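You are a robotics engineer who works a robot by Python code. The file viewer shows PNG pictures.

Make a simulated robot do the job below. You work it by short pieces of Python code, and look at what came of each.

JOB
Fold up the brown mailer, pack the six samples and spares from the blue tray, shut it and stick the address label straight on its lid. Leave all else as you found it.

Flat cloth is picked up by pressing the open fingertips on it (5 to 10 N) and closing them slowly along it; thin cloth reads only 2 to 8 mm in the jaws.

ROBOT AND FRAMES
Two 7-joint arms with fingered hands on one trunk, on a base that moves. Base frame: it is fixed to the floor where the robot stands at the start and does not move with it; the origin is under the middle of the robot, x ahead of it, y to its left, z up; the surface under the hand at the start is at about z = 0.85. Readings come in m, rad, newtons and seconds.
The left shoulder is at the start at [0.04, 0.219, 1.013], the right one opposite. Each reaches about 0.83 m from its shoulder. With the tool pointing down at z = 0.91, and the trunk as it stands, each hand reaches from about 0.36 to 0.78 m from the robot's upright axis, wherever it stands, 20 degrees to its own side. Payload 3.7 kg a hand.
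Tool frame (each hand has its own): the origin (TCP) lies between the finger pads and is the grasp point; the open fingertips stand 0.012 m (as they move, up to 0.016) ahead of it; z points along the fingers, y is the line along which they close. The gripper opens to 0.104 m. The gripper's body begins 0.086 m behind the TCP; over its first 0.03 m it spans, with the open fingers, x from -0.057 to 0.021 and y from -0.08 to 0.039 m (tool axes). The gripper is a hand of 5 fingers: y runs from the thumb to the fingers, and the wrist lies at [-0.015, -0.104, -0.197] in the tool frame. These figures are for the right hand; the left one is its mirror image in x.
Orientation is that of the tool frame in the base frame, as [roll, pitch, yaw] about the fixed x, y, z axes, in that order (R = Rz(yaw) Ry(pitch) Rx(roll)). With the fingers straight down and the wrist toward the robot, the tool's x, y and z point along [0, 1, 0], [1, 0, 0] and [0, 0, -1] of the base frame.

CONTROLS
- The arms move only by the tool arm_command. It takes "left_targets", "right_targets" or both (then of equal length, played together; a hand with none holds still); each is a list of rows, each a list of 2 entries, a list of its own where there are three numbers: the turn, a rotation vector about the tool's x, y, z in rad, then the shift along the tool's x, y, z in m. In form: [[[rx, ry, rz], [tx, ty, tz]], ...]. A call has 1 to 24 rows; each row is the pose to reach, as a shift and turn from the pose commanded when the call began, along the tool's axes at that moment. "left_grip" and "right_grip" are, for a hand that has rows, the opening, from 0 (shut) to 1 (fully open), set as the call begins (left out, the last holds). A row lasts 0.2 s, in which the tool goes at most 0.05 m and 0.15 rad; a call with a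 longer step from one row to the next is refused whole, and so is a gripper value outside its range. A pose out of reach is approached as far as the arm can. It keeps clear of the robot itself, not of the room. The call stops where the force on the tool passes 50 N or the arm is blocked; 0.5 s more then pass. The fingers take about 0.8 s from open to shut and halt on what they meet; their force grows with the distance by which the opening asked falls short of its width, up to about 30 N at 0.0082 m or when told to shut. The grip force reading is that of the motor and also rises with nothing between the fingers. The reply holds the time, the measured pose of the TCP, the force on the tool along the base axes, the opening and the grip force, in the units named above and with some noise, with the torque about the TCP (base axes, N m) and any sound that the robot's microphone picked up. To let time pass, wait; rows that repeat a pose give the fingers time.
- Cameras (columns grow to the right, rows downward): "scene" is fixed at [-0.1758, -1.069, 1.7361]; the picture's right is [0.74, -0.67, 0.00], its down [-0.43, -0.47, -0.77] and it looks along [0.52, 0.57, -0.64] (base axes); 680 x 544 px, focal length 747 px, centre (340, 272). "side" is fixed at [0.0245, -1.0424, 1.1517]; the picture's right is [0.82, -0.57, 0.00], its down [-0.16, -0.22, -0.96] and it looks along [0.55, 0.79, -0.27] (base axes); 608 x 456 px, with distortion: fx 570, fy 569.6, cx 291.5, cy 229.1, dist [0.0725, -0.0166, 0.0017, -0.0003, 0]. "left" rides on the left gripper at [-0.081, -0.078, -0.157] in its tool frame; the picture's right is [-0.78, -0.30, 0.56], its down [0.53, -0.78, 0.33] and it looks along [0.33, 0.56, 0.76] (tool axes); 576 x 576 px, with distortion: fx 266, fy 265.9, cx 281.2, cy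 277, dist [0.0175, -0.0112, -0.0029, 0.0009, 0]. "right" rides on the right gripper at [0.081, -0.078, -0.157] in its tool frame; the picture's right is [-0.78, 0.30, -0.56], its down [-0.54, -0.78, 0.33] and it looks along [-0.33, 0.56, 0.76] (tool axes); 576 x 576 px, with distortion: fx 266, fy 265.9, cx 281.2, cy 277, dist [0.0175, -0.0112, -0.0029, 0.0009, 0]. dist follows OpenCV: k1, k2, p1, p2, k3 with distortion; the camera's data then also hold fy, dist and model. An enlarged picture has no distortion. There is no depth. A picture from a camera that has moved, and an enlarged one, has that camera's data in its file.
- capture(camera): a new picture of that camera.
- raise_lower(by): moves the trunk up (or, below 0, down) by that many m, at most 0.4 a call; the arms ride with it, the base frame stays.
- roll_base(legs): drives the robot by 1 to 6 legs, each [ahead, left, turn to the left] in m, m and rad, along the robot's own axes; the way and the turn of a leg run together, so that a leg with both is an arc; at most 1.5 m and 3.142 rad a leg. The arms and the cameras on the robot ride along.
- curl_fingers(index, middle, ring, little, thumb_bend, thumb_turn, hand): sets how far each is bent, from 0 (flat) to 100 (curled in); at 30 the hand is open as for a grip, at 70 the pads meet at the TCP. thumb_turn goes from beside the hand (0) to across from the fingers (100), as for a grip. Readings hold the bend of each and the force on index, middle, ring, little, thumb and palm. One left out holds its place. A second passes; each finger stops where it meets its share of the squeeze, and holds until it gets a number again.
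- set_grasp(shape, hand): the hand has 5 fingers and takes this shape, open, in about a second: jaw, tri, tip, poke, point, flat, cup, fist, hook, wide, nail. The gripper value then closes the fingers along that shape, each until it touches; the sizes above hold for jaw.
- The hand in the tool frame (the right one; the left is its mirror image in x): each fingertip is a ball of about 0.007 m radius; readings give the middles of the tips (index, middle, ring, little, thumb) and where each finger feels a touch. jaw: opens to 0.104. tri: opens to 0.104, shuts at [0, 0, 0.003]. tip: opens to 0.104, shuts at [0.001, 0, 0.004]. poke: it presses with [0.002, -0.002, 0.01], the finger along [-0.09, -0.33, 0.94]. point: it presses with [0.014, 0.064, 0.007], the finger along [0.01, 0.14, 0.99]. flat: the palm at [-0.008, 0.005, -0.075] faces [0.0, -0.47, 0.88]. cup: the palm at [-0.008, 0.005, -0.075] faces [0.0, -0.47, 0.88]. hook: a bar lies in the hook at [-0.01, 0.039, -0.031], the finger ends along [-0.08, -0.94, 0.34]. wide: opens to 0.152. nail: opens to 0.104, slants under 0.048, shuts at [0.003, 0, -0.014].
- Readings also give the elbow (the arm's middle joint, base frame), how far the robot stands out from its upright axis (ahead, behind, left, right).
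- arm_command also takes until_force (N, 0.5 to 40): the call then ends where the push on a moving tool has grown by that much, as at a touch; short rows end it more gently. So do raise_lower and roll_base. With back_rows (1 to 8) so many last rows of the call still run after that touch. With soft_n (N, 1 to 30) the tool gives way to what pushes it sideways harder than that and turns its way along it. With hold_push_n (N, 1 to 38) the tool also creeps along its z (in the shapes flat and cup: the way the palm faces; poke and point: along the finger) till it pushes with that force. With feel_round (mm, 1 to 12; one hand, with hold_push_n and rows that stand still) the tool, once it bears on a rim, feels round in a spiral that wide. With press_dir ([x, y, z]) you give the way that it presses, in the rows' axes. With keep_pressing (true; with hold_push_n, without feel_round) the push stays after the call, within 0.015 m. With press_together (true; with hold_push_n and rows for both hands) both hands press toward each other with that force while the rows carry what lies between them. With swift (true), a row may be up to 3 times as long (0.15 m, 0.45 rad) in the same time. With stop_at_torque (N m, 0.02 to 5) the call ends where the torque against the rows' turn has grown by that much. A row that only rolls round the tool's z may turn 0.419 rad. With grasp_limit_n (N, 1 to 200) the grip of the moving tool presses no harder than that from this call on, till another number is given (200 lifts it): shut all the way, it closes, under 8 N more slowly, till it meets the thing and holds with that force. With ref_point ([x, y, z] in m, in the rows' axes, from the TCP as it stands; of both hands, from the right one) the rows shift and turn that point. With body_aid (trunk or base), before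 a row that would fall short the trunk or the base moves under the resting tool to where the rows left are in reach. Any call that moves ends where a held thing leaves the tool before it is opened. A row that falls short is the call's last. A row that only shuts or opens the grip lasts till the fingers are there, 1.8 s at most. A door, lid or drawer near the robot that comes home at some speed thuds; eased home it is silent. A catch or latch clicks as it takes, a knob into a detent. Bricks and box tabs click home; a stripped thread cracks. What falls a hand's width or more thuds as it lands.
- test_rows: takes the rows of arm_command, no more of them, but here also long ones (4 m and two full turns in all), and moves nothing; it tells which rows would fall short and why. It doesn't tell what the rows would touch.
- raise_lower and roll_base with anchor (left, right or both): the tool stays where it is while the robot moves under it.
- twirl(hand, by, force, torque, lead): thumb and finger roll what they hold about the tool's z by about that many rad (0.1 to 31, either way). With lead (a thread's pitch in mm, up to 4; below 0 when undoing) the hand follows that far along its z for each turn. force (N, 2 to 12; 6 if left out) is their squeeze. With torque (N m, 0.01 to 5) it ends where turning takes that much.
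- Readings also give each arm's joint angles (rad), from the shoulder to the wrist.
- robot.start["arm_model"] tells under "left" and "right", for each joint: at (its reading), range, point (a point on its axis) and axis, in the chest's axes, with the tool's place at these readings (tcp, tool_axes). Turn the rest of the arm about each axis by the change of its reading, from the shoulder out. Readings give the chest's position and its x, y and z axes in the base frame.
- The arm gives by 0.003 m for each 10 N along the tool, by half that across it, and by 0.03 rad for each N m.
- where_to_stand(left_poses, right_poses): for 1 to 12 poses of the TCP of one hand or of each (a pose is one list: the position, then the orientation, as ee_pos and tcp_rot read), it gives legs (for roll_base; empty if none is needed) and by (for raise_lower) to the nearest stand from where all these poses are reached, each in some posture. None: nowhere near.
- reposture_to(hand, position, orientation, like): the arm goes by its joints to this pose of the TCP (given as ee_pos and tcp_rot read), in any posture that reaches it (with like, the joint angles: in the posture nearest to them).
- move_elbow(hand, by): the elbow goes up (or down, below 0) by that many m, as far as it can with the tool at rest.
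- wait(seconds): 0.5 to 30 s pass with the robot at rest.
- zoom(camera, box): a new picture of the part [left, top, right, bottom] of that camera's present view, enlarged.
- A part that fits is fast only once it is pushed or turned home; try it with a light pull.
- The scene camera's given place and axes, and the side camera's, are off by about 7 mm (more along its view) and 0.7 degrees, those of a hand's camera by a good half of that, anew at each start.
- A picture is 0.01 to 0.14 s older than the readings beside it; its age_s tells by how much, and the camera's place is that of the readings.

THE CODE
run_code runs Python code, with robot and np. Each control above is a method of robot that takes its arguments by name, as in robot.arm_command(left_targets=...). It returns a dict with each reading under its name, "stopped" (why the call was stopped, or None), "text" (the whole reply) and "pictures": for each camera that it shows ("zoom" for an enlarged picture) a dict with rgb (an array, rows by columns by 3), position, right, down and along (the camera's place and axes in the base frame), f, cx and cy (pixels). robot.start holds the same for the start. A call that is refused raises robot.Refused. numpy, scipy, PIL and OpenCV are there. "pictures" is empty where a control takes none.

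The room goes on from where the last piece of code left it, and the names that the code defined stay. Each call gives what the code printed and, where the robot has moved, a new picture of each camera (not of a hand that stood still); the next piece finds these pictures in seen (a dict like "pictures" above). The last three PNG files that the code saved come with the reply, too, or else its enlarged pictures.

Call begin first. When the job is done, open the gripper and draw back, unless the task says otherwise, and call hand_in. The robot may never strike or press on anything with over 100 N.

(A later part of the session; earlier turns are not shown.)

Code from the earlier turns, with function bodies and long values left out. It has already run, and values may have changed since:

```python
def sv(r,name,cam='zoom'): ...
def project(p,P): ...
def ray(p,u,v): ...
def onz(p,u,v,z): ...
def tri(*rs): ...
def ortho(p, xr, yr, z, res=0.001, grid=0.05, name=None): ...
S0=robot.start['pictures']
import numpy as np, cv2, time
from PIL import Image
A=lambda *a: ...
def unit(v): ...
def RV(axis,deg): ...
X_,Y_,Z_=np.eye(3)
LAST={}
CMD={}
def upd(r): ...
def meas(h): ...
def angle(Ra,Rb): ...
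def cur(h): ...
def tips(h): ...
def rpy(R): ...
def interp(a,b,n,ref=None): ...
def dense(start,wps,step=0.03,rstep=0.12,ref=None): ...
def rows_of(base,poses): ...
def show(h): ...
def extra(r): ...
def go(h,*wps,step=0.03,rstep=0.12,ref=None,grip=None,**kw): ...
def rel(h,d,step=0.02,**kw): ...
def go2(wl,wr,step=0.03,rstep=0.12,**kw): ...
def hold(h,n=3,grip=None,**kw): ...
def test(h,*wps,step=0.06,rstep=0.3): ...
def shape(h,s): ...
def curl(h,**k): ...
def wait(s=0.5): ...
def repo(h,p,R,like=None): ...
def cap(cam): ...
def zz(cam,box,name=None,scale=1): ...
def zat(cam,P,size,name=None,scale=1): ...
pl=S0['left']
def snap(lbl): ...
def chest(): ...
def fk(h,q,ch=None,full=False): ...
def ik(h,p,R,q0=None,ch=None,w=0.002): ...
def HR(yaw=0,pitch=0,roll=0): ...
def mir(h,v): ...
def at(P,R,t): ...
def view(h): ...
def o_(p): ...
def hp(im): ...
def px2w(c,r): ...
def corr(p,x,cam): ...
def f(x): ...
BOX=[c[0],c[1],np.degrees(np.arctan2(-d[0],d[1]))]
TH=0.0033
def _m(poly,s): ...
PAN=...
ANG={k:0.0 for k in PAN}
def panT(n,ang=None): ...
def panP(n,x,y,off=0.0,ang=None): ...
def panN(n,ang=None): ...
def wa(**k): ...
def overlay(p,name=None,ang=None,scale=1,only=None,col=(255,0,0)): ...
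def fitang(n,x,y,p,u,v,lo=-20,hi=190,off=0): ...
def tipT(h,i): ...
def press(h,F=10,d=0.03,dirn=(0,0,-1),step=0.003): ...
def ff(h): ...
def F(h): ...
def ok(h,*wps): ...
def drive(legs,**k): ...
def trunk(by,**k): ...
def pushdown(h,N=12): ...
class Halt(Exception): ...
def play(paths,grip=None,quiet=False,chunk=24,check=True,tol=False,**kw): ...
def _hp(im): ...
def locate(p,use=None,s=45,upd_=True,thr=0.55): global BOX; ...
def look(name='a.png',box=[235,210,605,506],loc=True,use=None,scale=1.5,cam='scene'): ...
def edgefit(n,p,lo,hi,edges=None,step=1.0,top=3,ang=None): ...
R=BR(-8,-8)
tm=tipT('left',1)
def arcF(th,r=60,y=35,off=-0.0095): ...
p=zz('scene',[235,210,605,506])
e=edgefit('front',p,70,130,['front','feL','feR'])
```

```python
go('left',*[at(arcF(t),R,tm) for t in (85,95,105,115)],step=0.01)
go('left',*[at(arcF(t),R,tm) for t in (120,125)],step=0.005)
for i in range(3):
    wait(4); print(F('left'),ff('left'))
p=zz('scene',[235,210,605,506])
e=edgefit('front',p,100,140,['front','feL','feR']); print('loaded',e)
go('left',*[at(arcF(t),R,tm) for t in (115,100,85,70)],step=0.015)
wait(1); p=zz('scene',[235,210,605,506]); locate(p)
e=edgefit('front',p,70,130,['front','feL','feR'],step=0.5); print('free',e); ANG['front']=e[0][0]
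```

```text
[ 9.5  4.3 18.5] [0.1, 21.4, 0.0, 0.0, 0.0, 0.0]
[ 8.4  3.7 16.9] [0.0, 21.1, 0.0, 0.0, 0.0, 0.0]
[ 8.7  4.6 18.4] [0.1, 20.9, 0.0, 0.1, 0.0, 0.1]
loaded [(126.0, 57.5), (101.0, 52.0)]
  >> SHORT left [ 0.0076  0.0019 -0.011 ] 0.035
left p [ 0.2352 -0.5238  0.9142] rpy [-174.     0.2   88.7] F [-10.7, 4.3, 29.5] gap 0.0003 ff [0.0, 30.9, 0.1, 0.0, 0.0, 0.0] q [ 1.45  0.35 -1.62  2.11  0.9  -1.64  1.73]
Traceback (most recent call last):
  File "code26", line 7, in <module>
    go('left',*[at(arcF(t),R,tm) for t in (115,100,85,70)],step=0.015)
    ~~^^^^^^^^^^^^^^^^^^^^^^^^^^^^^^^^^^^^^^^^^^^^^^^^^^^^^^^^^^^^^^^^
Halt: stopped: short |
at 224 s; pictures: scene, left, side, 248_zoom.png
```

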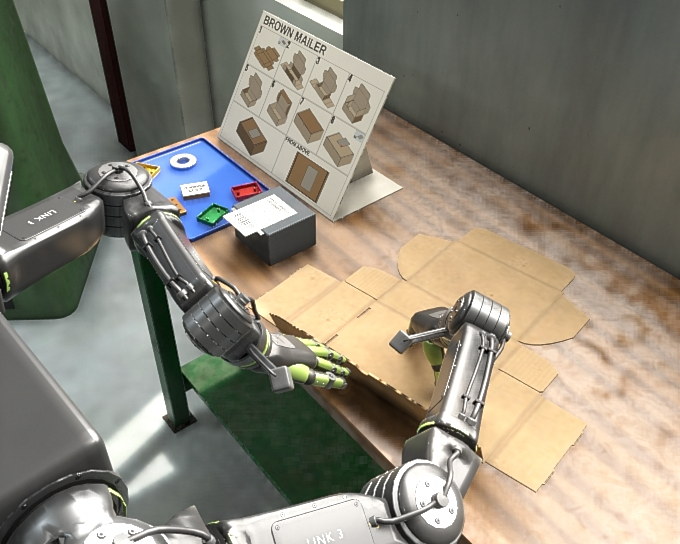

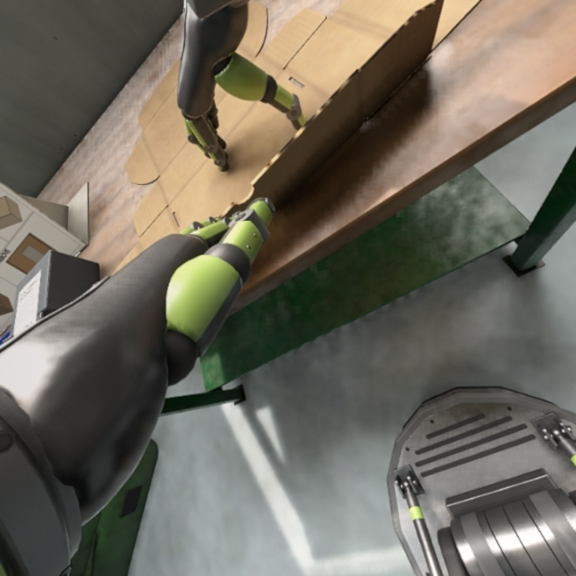

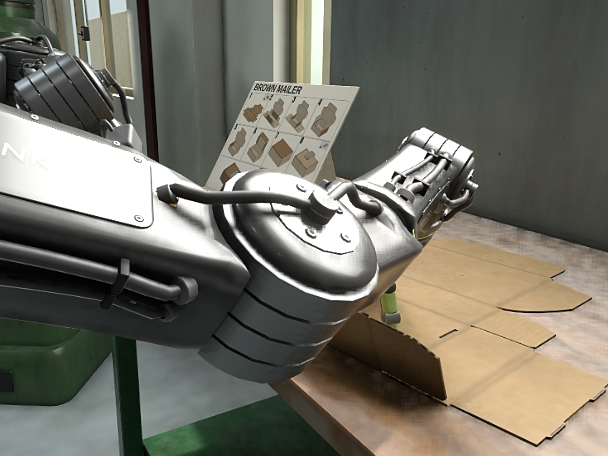

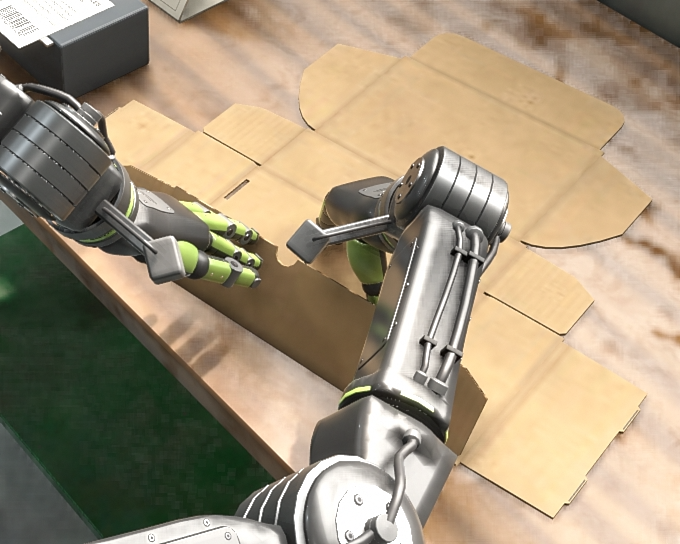

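```python
print(toB(tips('left'))*1000, LAST['left_fingertips'], LAST.get('left_touch'), tm, toB(arcF(70))*1000)
p_,R_=meas('left'); print(toB(p_+R_@A(LAST['left_touch'][1]))*1000)
go('left',(p_+A(-0.006,0,0.016),R_),step=0.008,tol=True); show('left')
rel('left',(-0.03,0,0.0),tol=True); show('left'); print(LAST['left_fingertips'])
wait(1); p=zz('scene',[235,210,605,506]); locate(p)
e=edgefit('front',p,62,130,['front','feL','feR'],step=0.5); print('free',e); ANG['front']=e[0][0]
overlay(p,'a.png',scale=1.5);
```

```text
[[-131.1313   12.8508   73.9735]
 [-115.9472   33.2175   73.0084]
 [-122.082    56.6289   77.6221]
 [-136.6506   80.5724   92.9767]
 [-169.4188   -9.7741  105.2815]] [[-0.0118, 0.0945, -0.0197], [0.0105, 0.1067, -0.0201], [0.0328, 0.0969, -0.0238], [0.0544, 0.0776, -0.0373], [-0.0397, 0.0567, -0.0471]] [None, [0.0159, 0.1144, -0.0199], None, None, None] [ 0.0107  0.1041 -0.0162] [-110.9483   35.       54.7824]
[-107.6284   37.488    71.984 ]
  >> SHORT left [ 0.0002 -0.0016  0.0197] 0.147
left p [ 0.229  -0.5222  0.9105] rpy [-165.9    0.    86.6] F [4.6, -0.6, -5.6] gap 0.096 ff [0.0, 14.5, 15.6, 0.0, 0.0, 0.0] q [ 1.45  0.36 -1.57  2.06  1.04 -1.61  1.63]
left p [ 0.1983 -0.524   0.9133] rpy [-167.1    0.1   87.4] F [-0.2, 0.3, 0.5] gap 0.096 ff [0.0, 0.0, 0.0, 0.1, 0.0, 0.0] q [ 1.45  0.35 -1.59  2.16  1.02 -1.66  1.74]
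[[-0.012, 0.0961, -0.025], [0.0108, 0.1088, -0.0235], [0.0321, 0.0955, -0.0217], [0.0544, 0.0776, -0.0373], [-0.0397, 0.0567, -0.0471]]
locate 8 of 12 shift [-0.9 -0.5] 0.59 -> [ 0.4619 -0.5357  7.3478]
free [(65.0, 59.3), (104.5, 33.1), (79.0, 33.0)]
at 229 s; pictures: scene, left, side, a.png
```

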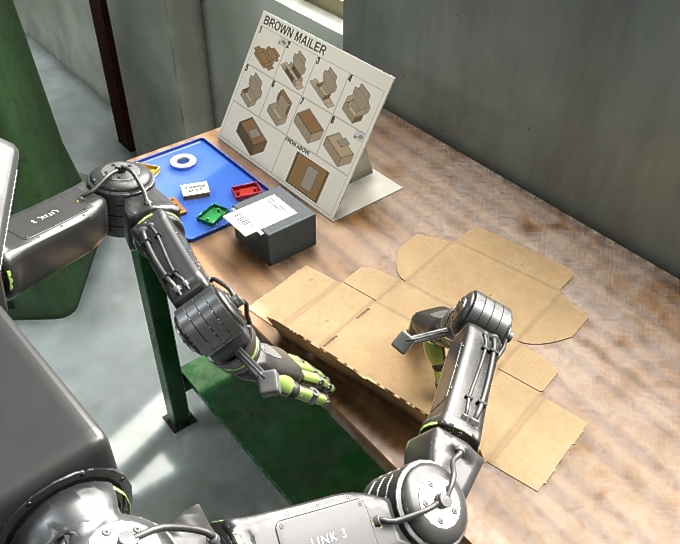

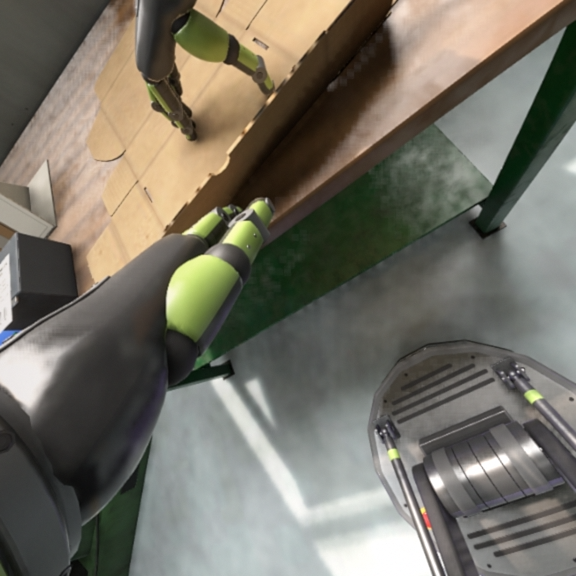

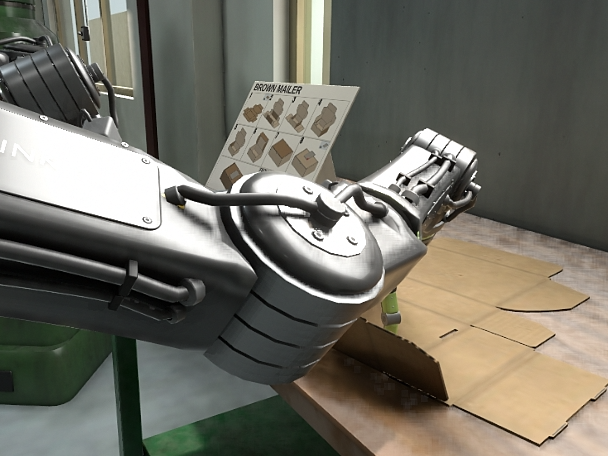

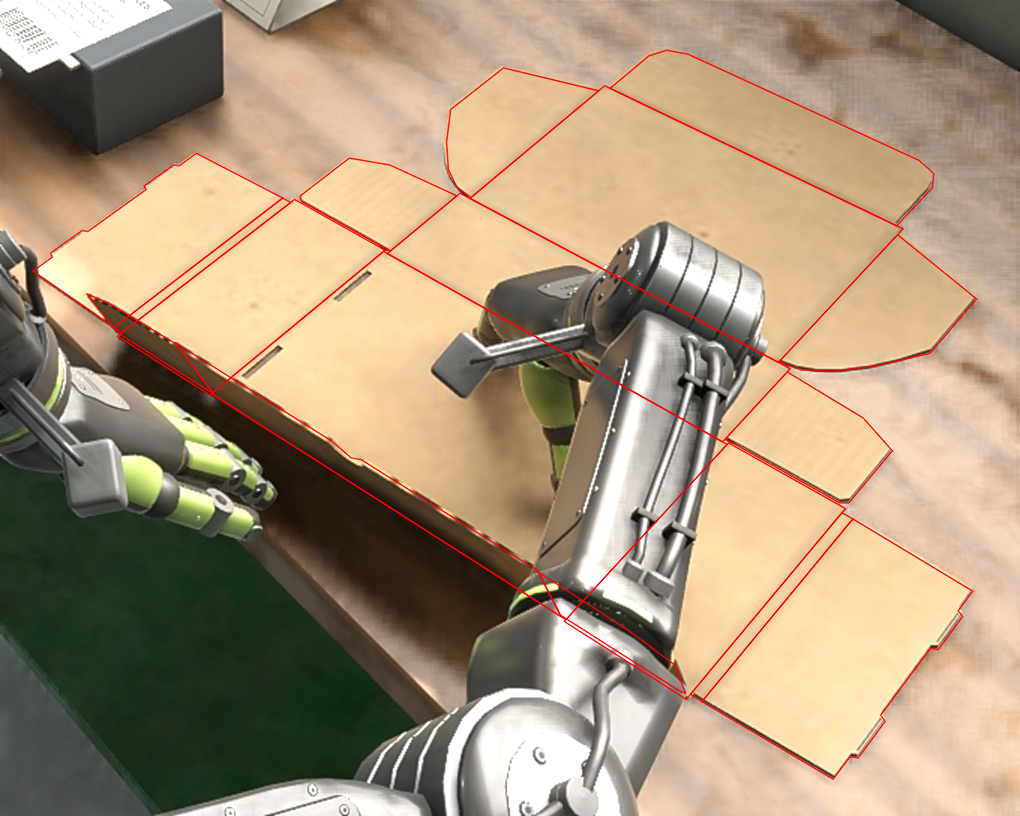

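```python
print(LAST['chest position'],LAST['chest axes'],LAST['trunk travel left (down, up)']); show('left'); show('right')
shape('left','flat'); tm=tipT('left',1); print(tm)
R=BR(-8,-8)
def arcF(th,r=55,y=35,off=-0.0095): return panP('front',-81.5-r,y,off,wa(front=th))
go('left',at(B(-0.15,0.035,0.045),R,tm),step=0.015); show('left')
def pol(P): 
    b=toB(P); return round(np.hypot(b[0]+0.0815,b[2]-0.00165)*1000,1),round(np.degrees(np.arctan2(b[2]-0.00165,-(b[0]+0.0815))),1)
for ths in ((60,),(70,80,90),(100,110),(116,),(122,)):
    r=go('left',*[at(arcF(t),R,tm) for t in ths],step=0.005,until_force=10); wait(0.5)
    print(ths[-1],F('left'),ff('left'),pol(tips('left')[1]),pol(arcF(ths[-1])),LAST['chest position'])
    if r['stopped']: break
p=zz('scene',[235,210,605,506])
e=edgefit('front',p,100,140,['front','feL','feR']); print('loaded',e)
```

```text
[-0.1499, -0.5248, 1.1663] [[1.0, 0.0002, 0.0002], [-0.0002, 1.0, 0.0004], [-0.0002, -0.0004, 1.0]] [-0.405, 0.066]
left p [ 0.1986 -0.5242  0.9134] rpy [-167.1    0.1   87.4] F [0.7, -0.3, 0.4] gap 0.096 ff [0.0, 0.0, 0.0, 0.0, 0.1, 0.0] q [ 1.45  0.35 -1.59  2.16  1.02 -1.66  1.74]
right p [ 0.4749 -0.5707  0.8633] rpy [178.4   0.7 156.2] F [-2.7, -1.9, 21.0] gap 0.0917 ff [0.0, 14.6, 0.0, 0.0, 6.0, 0.1] q [ 1.14  0.24 -0.99  0.9   1.38 -1.11 -0.73]
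[ 0.0108  0.1058 -0.0188]
left p [ 0.2002 -0.5307  0.8914] rpy [-172.3    0.1   89.5] F [0.2, -0.7, -0.2] gap 0.096 ff [0.1, 0.0, 0.0, 0.1, 0.0, 0.0] q [ 1.4   0.31 -1.67  2.17  0.87 -1.69  1.85]
60 [-0.5 -0.2 -0.2] [0.1, 0.0, 0.1, 0.1, 0.0, 0.1] (np.float64(56.6), np.float64(49.6)) (np.float64(55.8), np.float64(50.2)) [-0.1502, -0.5247, 1.1663]
90 [-2.2 -0.9 -1. ] [0.1, 1.9, 0.0, 0.0, 0.0, 0.0] (np.float64(57.3), np.float64(80.4)) (np.float64(55.8), np.float64(80.2)) [-0.1497, -0.5238, 1.1712]
110 [-3.1 -1.   0.1] [0.1, 3.0, 0.0, 0.0, 0.0, 0.0] (np.float64(56.5), np.float64(98.5)) (np.float64(55.8), np.float64(100.2)) [-0.1499, -0.5239, 1.1712]
116 [-4.4 -0.6  0.2] [0.1, 3.1, 0.0, 0.0, 0.0, 0.0] (np.float64(58.4), np.float64(106.1)) (np.float64(55.8), np.float64(106.2)) [-0.1498, -0.5239, 1.1712]
122 [-1.6 -0.7  3.1] [0.1, 2.8, 0.1, 0.0, 0.0, 0.0] (np.float64(61.3), np.float64(112.2)) (np.float64(55.8), np.float64(112.2)) [-0.1498, -0.5238, 1.1712]
loaded [(120.0, 56.9), (101.0, 44.9)]
at 243 s; pictures: scene, left, side, 276_zoom.png
```

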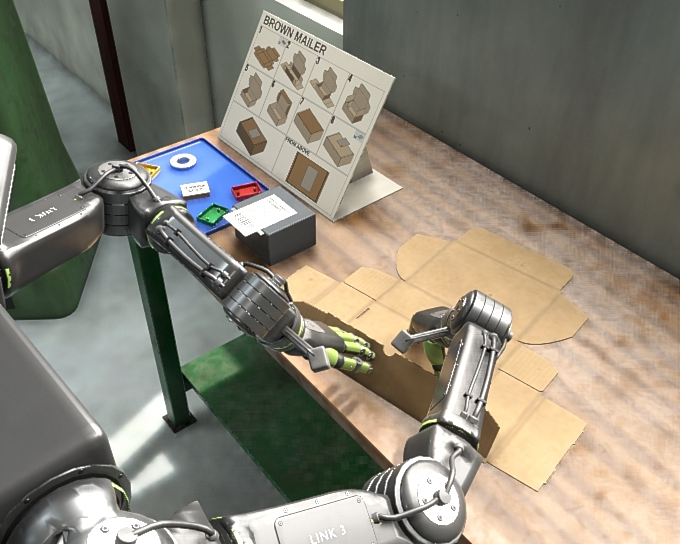

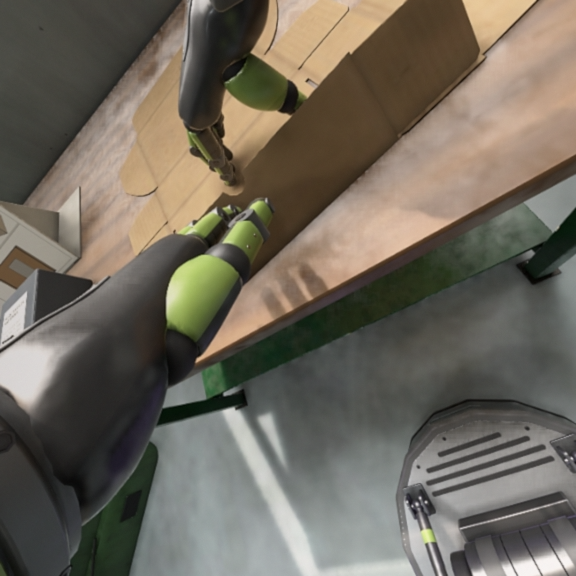

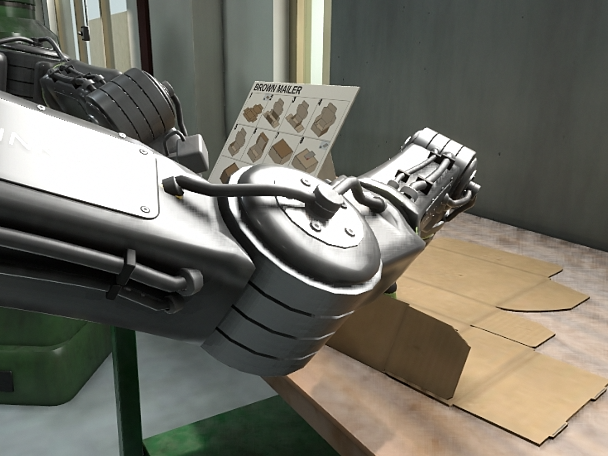

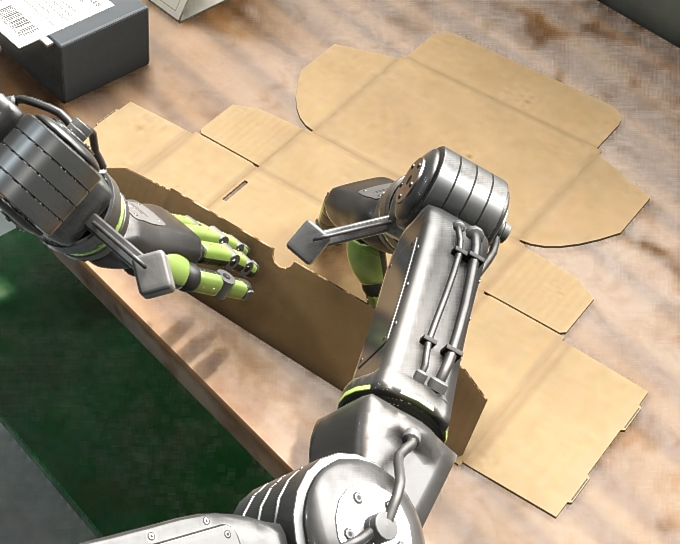

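```python
r=go('left',at(arcF(126,r=52),R,tm),step=0.003,until_force=5); wait(0.5); print(F('left'),ff('left'),pol(tips('left')[1]))
wait(10); print(F('left'),ff('left'),pol(tips('left')[1]))
p=zz('scene',[235,210,605,506]); print('loaded',edgefit('front',p,100,140,['front','feL','feR']))
go('left',*[at(arcF(t,r=52),R,tm) for t in (115,100,85)],at(B(-0.13,0.035,0.05),R,tm),step=0.008,until_force=10)
wait(1); p=zz('scene',[235,210,605,506]); locate(p)
e=edgefit('front',p,62,130,['front','feL','feR'],step=0.5); print('free',e); ANG['front']=e[0][0]
wait(15); p=zz('scene',[235,210,605,506]);print('later',edgefit('front',p,62,130,['front','feL','feR'],step=0.5))
```

```text
[-2.2  0.1  2.8] [0.0, 3.2, 0.1, 0.1, 0.0, 0.0] (np.float64(52.9), np.float64(113.0))
[-3.2 -0.8  1.6] [0.0, 3.0, 0.0, 0.0, 0.1, 0.0] (np.float64(51.0), np.float64(114.2))
loaded [(122.0, 57.5), (100.0, 42.8), (110.0, 42.2)]
locate 7 of 11 shift [-0.  0.] 0.07 -> [ 0.4618 -0.5357  7.413 ]
free [(96.0, 61.0), (62.0, 45.2), (114.5, 37.1)]
later [(96.0, 60.4), (62.0, 46.1), (71.0, 35.5)]
at 278 s; pictures: scene, left, side, 281_zoom.png, 285_zoom.png, 287_zoom.png
```

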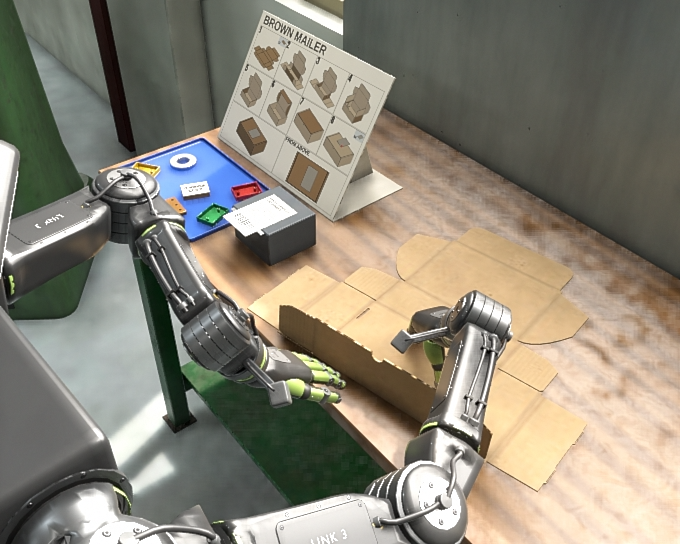

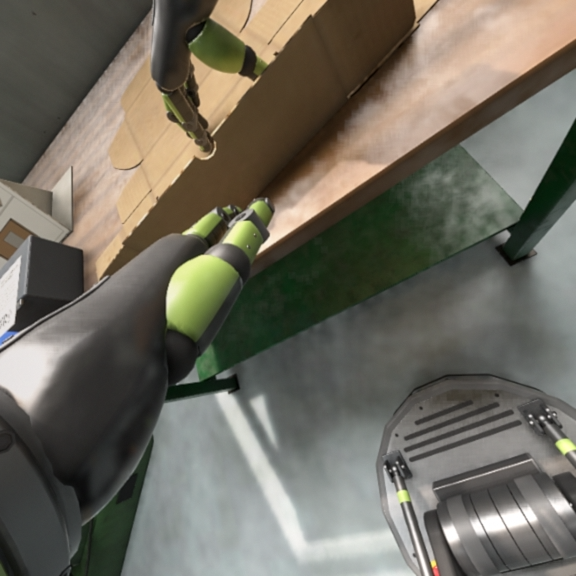

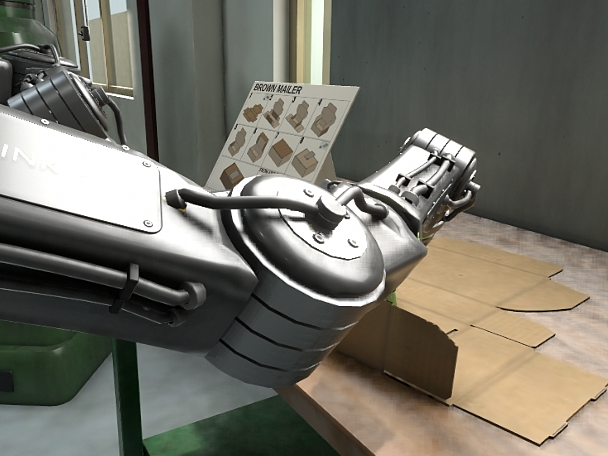

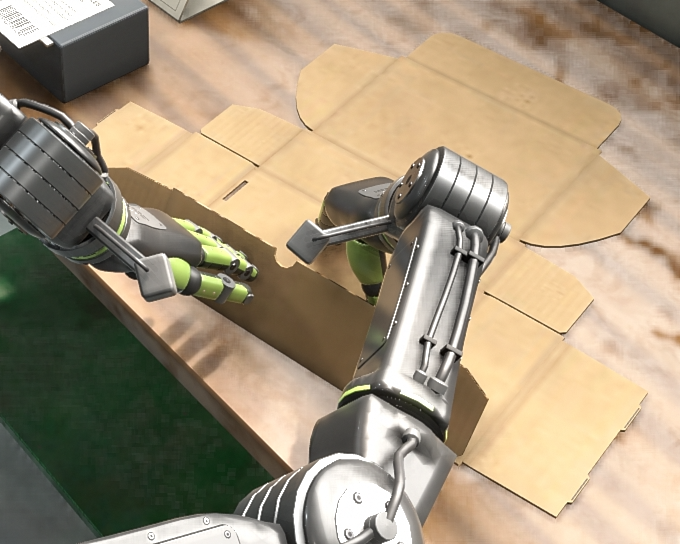

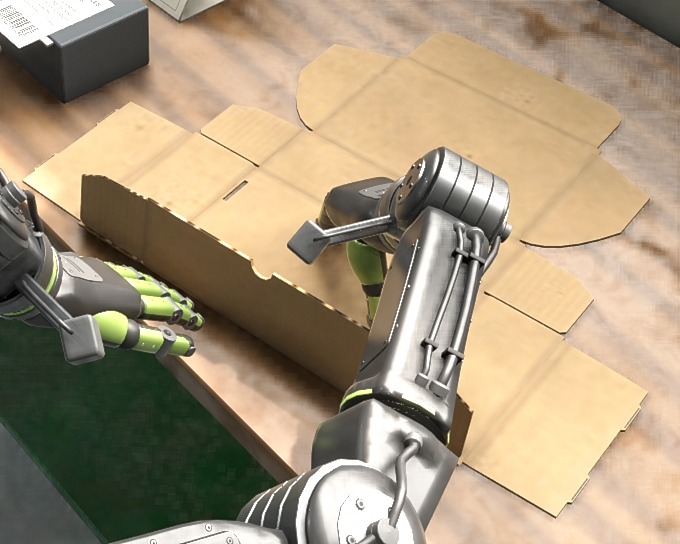

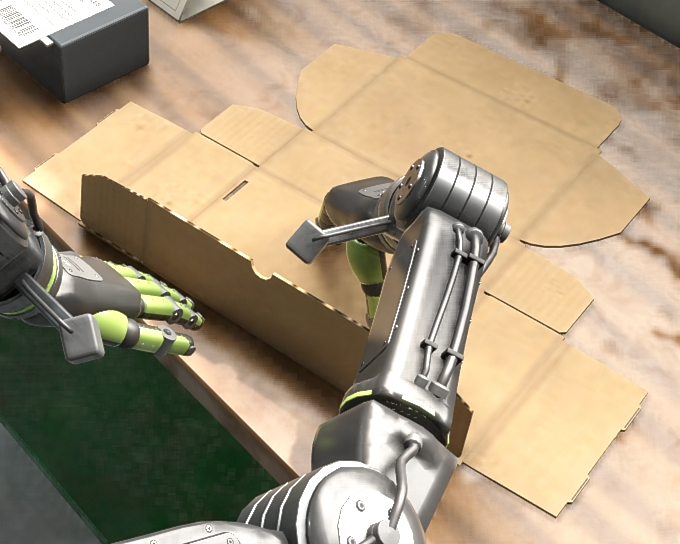

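```python
rel('right',(0,0,0.03),step=0.01,check=False); rel('right',(0,0,0.11),step=0.03)
rel('left',(-0.01,0.02,0.1),step=0.03)
pl=cap('left'); save(pl['rgb'],'a.png',1.5)
ps=cap('scene')
p=zz('scene',[235,210,605,506]); locate(p)
show('left');show('right')
```

```text
>> SHORT right [0.0017 0.0029 0.0107] 0.03
right p [ 0.473  -0.5731  0.8807] rpy [-179.9    0.2  155.8] F [0.8, 0.0, 0.4] gap 0.1001 ff [0.0, 0.0, 0.1, 0.0, 0.1, 0.1] q [ 1.18  0.26 -0.99  0.94  1.36 -1.17 -0.67]
Traceback (most recent call last):
  File "code30", line 1, in <module>
    rel('right',(0,0,0.03),step=0.01,check=False); rel('right',(0,0,0.11),step=0.03)
    ~~~^^^^^^^^^^^^^^^^^^^^^^^^^^^^^^^^^^^^^^^^^^
Halt: stopped: short |
at 281 s; pictures: scene, right, side
```

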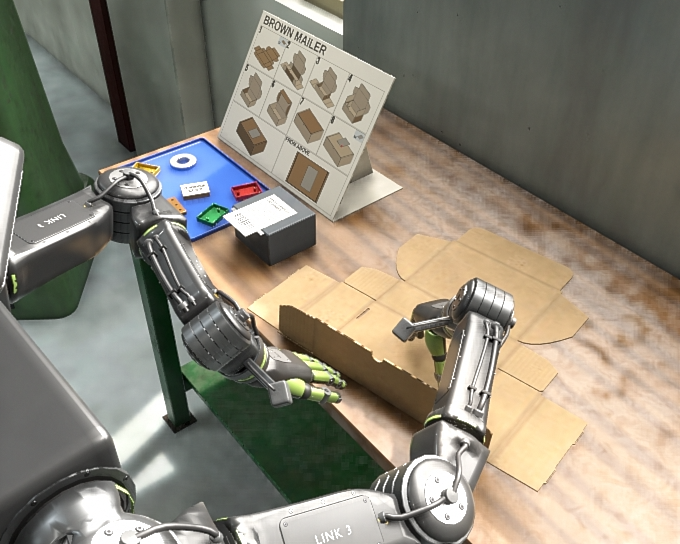

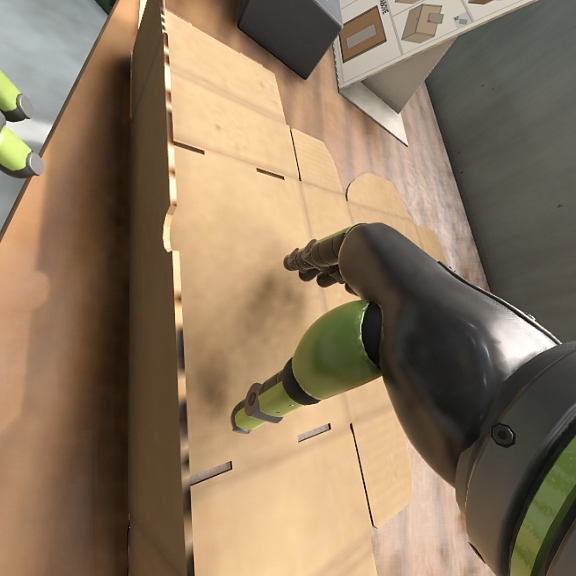

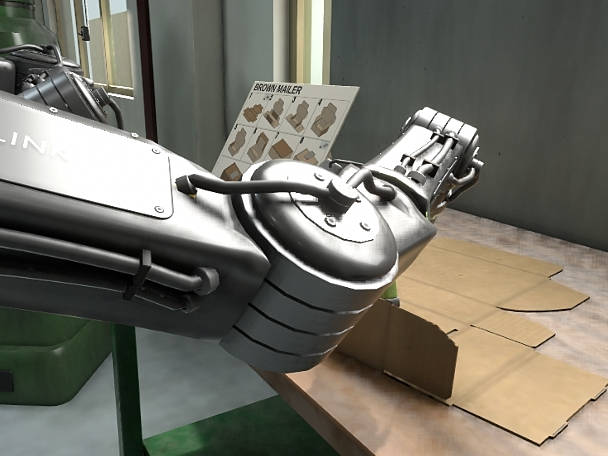

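```python
lib7=r'''
def unload(h,d=(0,0,0.03),step=0.01,**k):
    p,R=meas(h); CMD.pop(h,None)
    P=dense((p,R),[(p+A(d),R)],step)
    r=upd(robot.arm_command(**{h+'_targets':rows_of((p,R),P)},**k)); CMD.pop(h,None)
    if r['stopped']: print('  >>',r['stopped'])
    return r
def tiny(): Image.new('RGB',(8,8)).save('z.png')
'''
open('lib7.py','w').write(lib7); exec(lib7)
CMD.clear()
rel('right',(0,-0.03,0.11),step=0.03)
rel('left',(0.0,0.02,0.1),step=0.03)
pl=cap('left'); save(pl['rgb'],'a.png',1.5)
p=zz('scene',[235,210,605,506]); locate(p)
show('left');show('right')
```

```text
locate 6 of 9 shift [-0.   0.1] -0.0 -> [ 0.4618 -0.5355  7.4114]
left p [ 0.2211 -0.5067  0.9972] rpy [-172.2    0.1   89.6] F [-0.5, -0.2, 0.8] gap 0.096 ff [0.0, 0.0, 0.0, 0.0, 0.1, 0.1] q [ 1.6   0.39 -1.45  2.2   1.16 -1.76  1.73]
right p [ 0.4727 -0.6007  0.9888] rpy [-179.9    0.2  155.8] F [0.2, -0.1, 0.6] gap 0.099 ff [0.0, 0.1, 0.1, 0.0, 0.0, 0.1] q [ 1.33  0.33 -0.94  1.02  1.42 -1.35 -0.6 ]
at 284 s; pictures: scene, right, left, side, a.png
```

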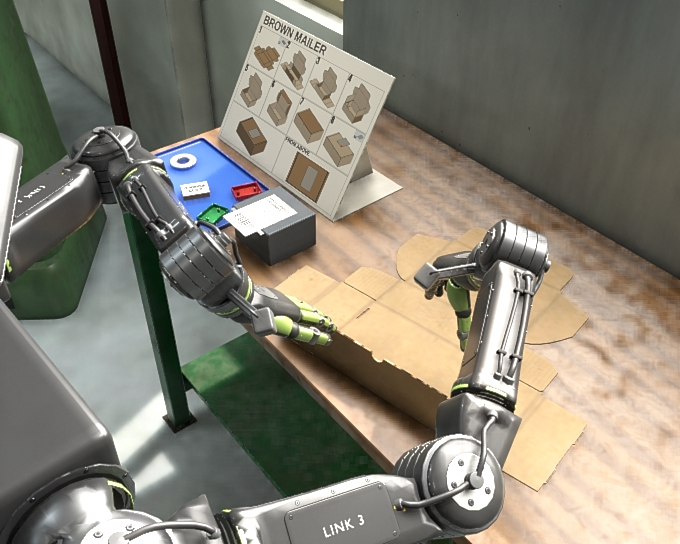

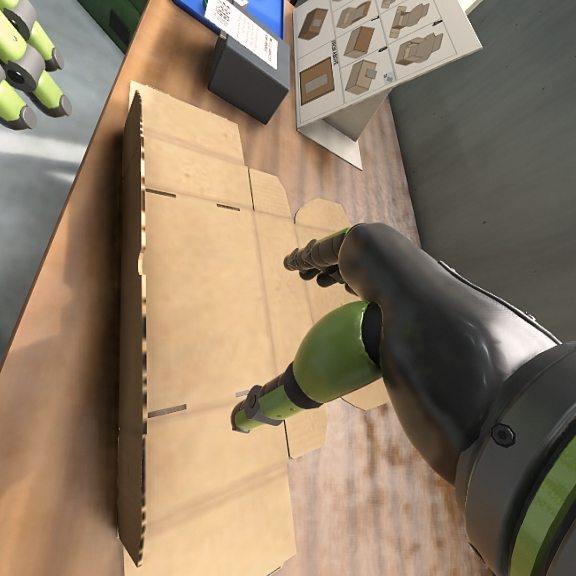

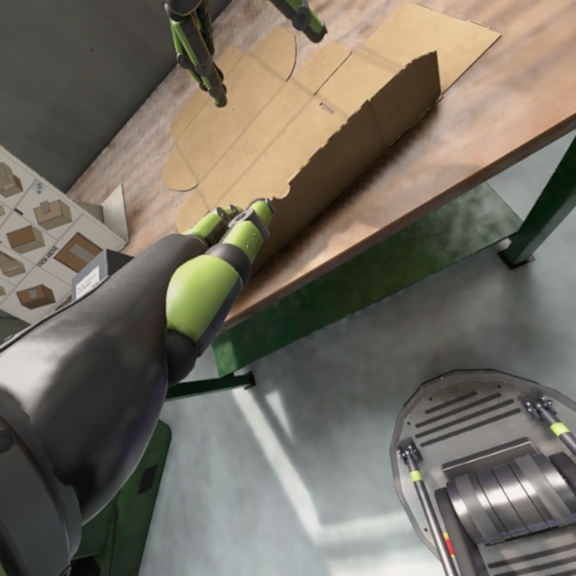

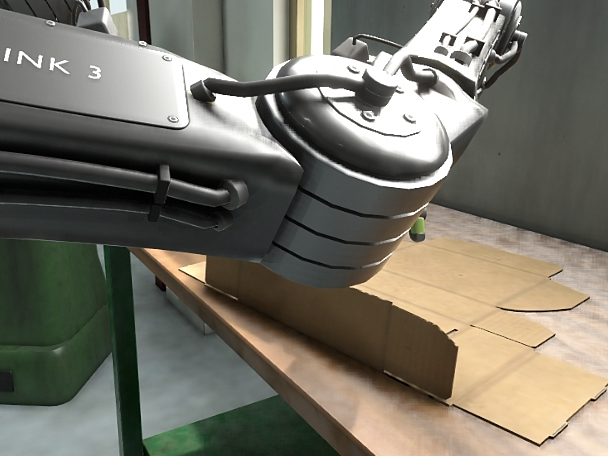

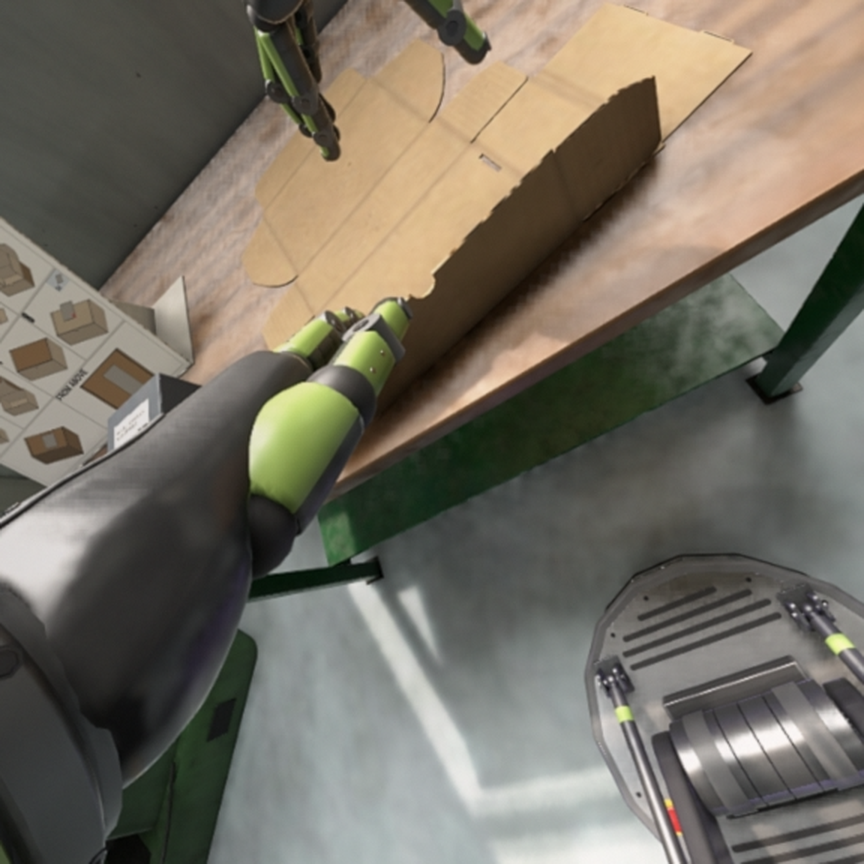

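```python
def plane(p,a,b):
    o,d1=ray(p,*a);_,d2=ray(p,*b);n=unit(np.cross(d1,d2));return n,n@o
n1,c1=plane(pl,(330/1.5,566/1.5),(770/1.5,352/1.5)); n2,c2=plane(fixp(S0['scene'],'scene'),(183,372),(335,543))
print('shelf edge',np.linalg.solve(np.array([n1,n2,[0,1,0]]),[c1,c2,-0.53]))
print('base front',onz(pl,690/1.5,556/1.5,0.15),onz(pl,690/1.5,556/1.5,0.25),LAST['robot x, y, heading'])
shape('left','poke');shape('right','point')
go('left',(A(0.30,-0.40,1.05),HR(-20)),step=0.04)
go('right',(A(0.40,-0.75,1.03),HR(15)),step=0.04)
drive([[0.18,0,0]])
print(LAST['left_fingertips'][0],LAST['right_fingertips'][0],LAST['stands out'])
tl=tipT('left',0);tr=tipT('right',0)
RL=BR(-35,8); RR=BR(0,-5)
print(ok('left',at(B(0.245,0.02,0.1),RL,tl),at(B(0.245,0.02,0.012),RL,tl)),ok('right',at(B(0.255,-0.2,0.1),RR,tr),at(B(0.255,-0.2,0.007),RR,tr)))
tiny()
```

```text
shelf edge [ 0.3573 -0.53    0.3596]
base front [ 0.1025 -0.5915  0.15  ] [ 0.1094 -0.5913  0.25  ] [-0.1526, -0.5249, 0.004]
base [0.0316, -0.523, -0.003] None 
[-0.0025, -0.0015, 0.003] [0.0137, 0.063, 0.0006] [0.619, 0.337, 0.515, 0.527]
True True
at 293 s; pictures: scene, right, left, side, z.png
```

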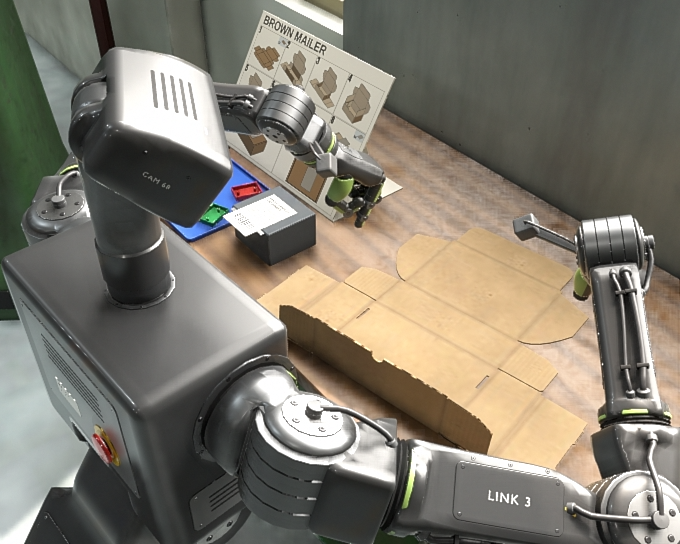

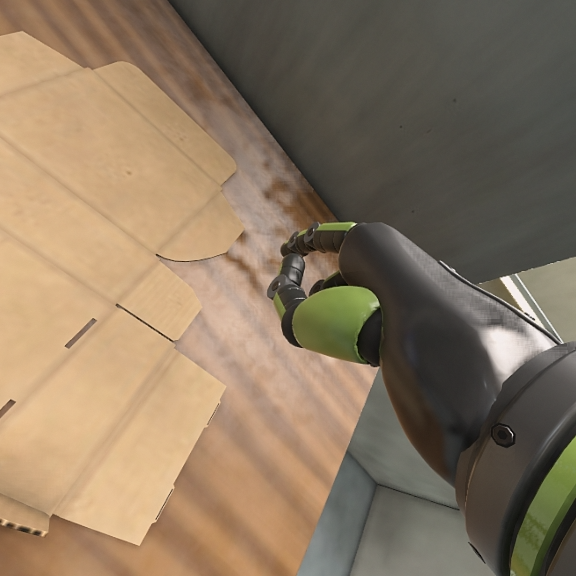

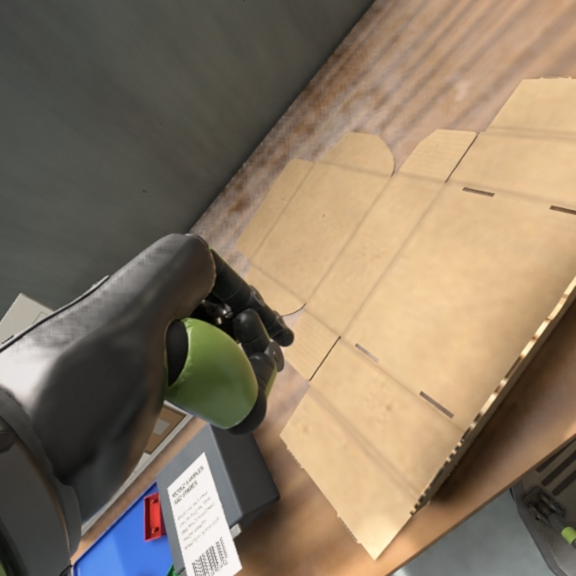

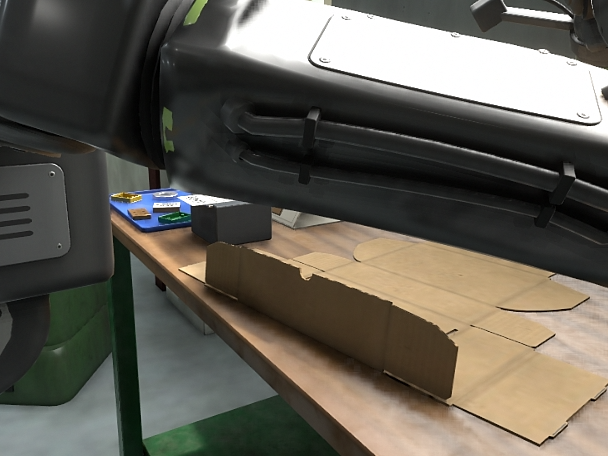

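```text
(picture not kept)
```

```python
go('left',at(B(0.245,0.02,0.1),RL,tl),at(B(0.245,0.02,0.025),RL,tl),step=0.035)
press('left',3); pushdown('left',18); print(LAST['left_elbow'])
go('right',at(B(0.255,-0.196,0.06),RR,tr),at(B(0.255,-0.196,0.018),RR,tr),step=0.03)
press('right',1.5,d=0.02,step=0.002); wait(0.5); print(toB(tips('right')[0])*1000,ff('right'),LAST.get('right_touch'))
rel('right',(0,0,0.001))
ey=RV(Z_,BOX[2])@Y_
r=press('right',3,d=0.018,dirn=ey,step=0.002); wait(0.5); print(r['stopped'],toB(tips('right')[0])*1000,ff('right'),F('right'),LAST.get('right_touch'))
zat('right',B(0.255,-0.18,0.0),0.15,'a.png'); zat('left',B(0.255,-0.18,0.0),0.15,'b.png')
```

```text
left p [ 0.7049 -0.4829  0.8626] rpy [170.9   0.1  62.5] F [-1.0, 2.0, 18.1] gap 0.0 ff [18.5, 0.1, 0.0, 0.1, 0.0, 0.0] q [ 1.27  0.32 -1.44  1.07  1.   -0.69  0.42]
[0.3637, -0.2238, 1.0788]
[ 256.6819 -195.0338    5.0105] [1.7, 0.0, 0.0, 0.0, 0.0, 0.1] [[0.0141, 0.0646, 0.0062], None, None, None, None]
stopped in row 9 (right hand): the force on the tool changed by as much as was asked; the commanded pose now lies on the row's line, as far along as the tool got [ 255.4389 -183.6719    5.6447] [4.1, 0.0, 0.0, 0.1, 0.0, 0.0] [ 0.1 -4.2  0.6] [[0.0178, 0.0668, 0.0033], None, None, None, None]
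at 310 s; pictures: scene, right, left, side, a.png, b.png
```

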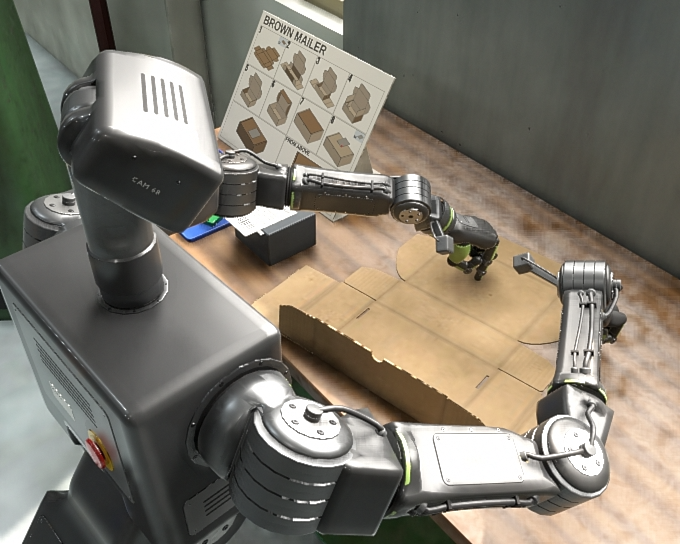

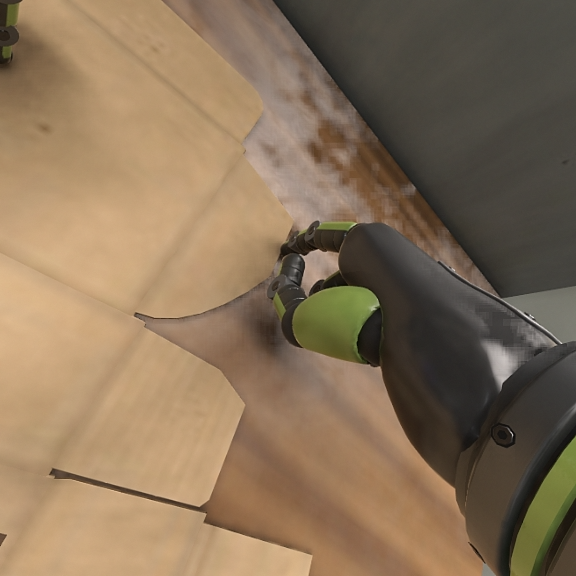

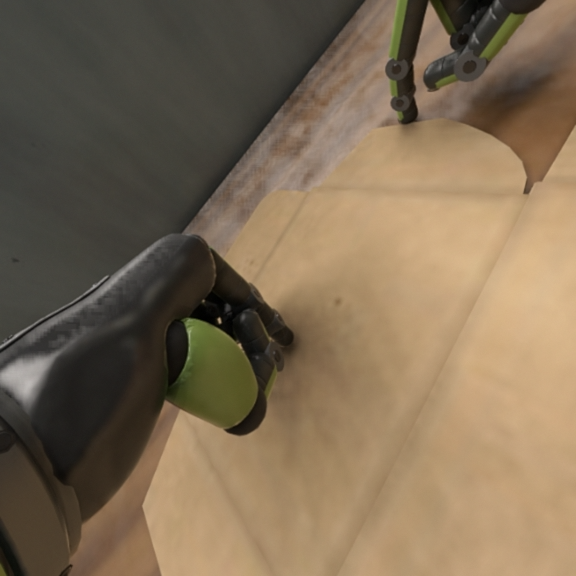

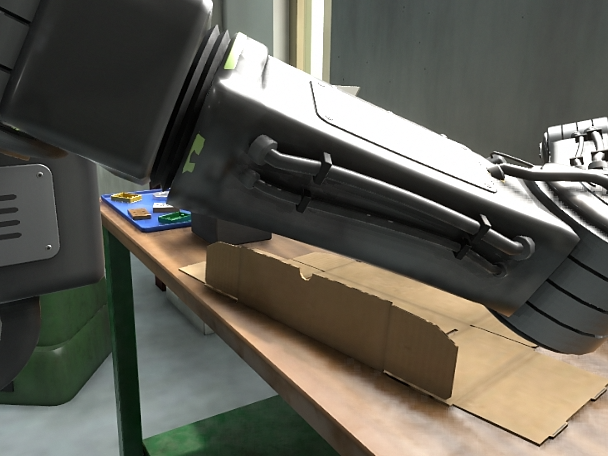

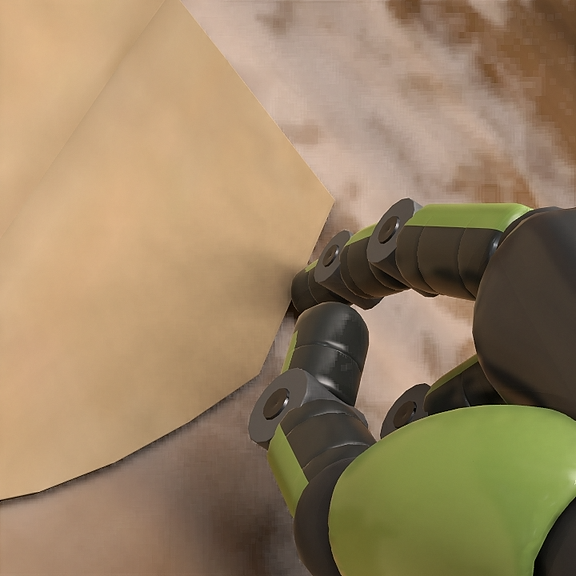

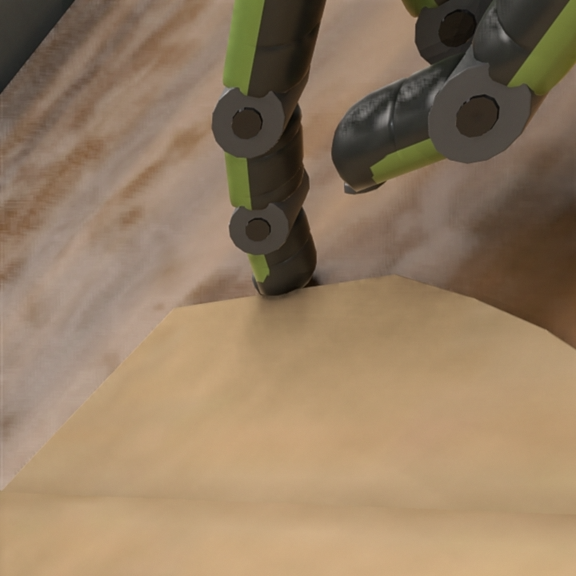

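```python
p0,R0=cur('right'); t0=tips('right')[0]; ex=RV(Z_,BOX[2])@X_
hinge=B(0.255,-0.1145,TH/2); edge0=B(0.255,-0.180,TH)
def wingpose(th,inw):
    Rr=RV(-ex,th); e=hinge+Rr@(edge0-hinge+ey*inw); return (p0+(e-edge0),R0)
for th,inw in ((0,0.001),(4,0.001),(10,0.001),(18,0.001)):
    go('right',wingpose(th,inw),step=0.002,until_force=10); wait(0.5)
    print(th,F('right'),ff('right')[0],toB(tips('right')[0])*1000,LAST.get('right_touch'))
p=zat('left',B(0.255,-0.16,0.0),0.2); overlay(p,'a.png',wa(wingR=18));
```

```text
0 [ 0.2 -4.9  0.5] 5.1 [ 254.7841 -182.6655    6.8348] [[0.0175, 0.0671, 0.003], None, None, None, None]
4 [ 0.8 -5.6 -0.1] 4.8 [ 255.4568 -182.4694    9.7348] [[0.0193, 0.0662, 0.0052], None, None, None, None]
10 [0.3 0.  0.1] 0.0 [ 254.9316 -177.6991   18.0559] [[0.0193, 0.0662, 0.0052], None, None, None, None]
18 [ 0.   0.2 -0.2] 0.1 [ 255.3185 -174.7242   24.7559] [[0.0193, 0.0662, 0.0052], None, None, None, None]
at 316 s; pictures: scene, right, side, a.png
```

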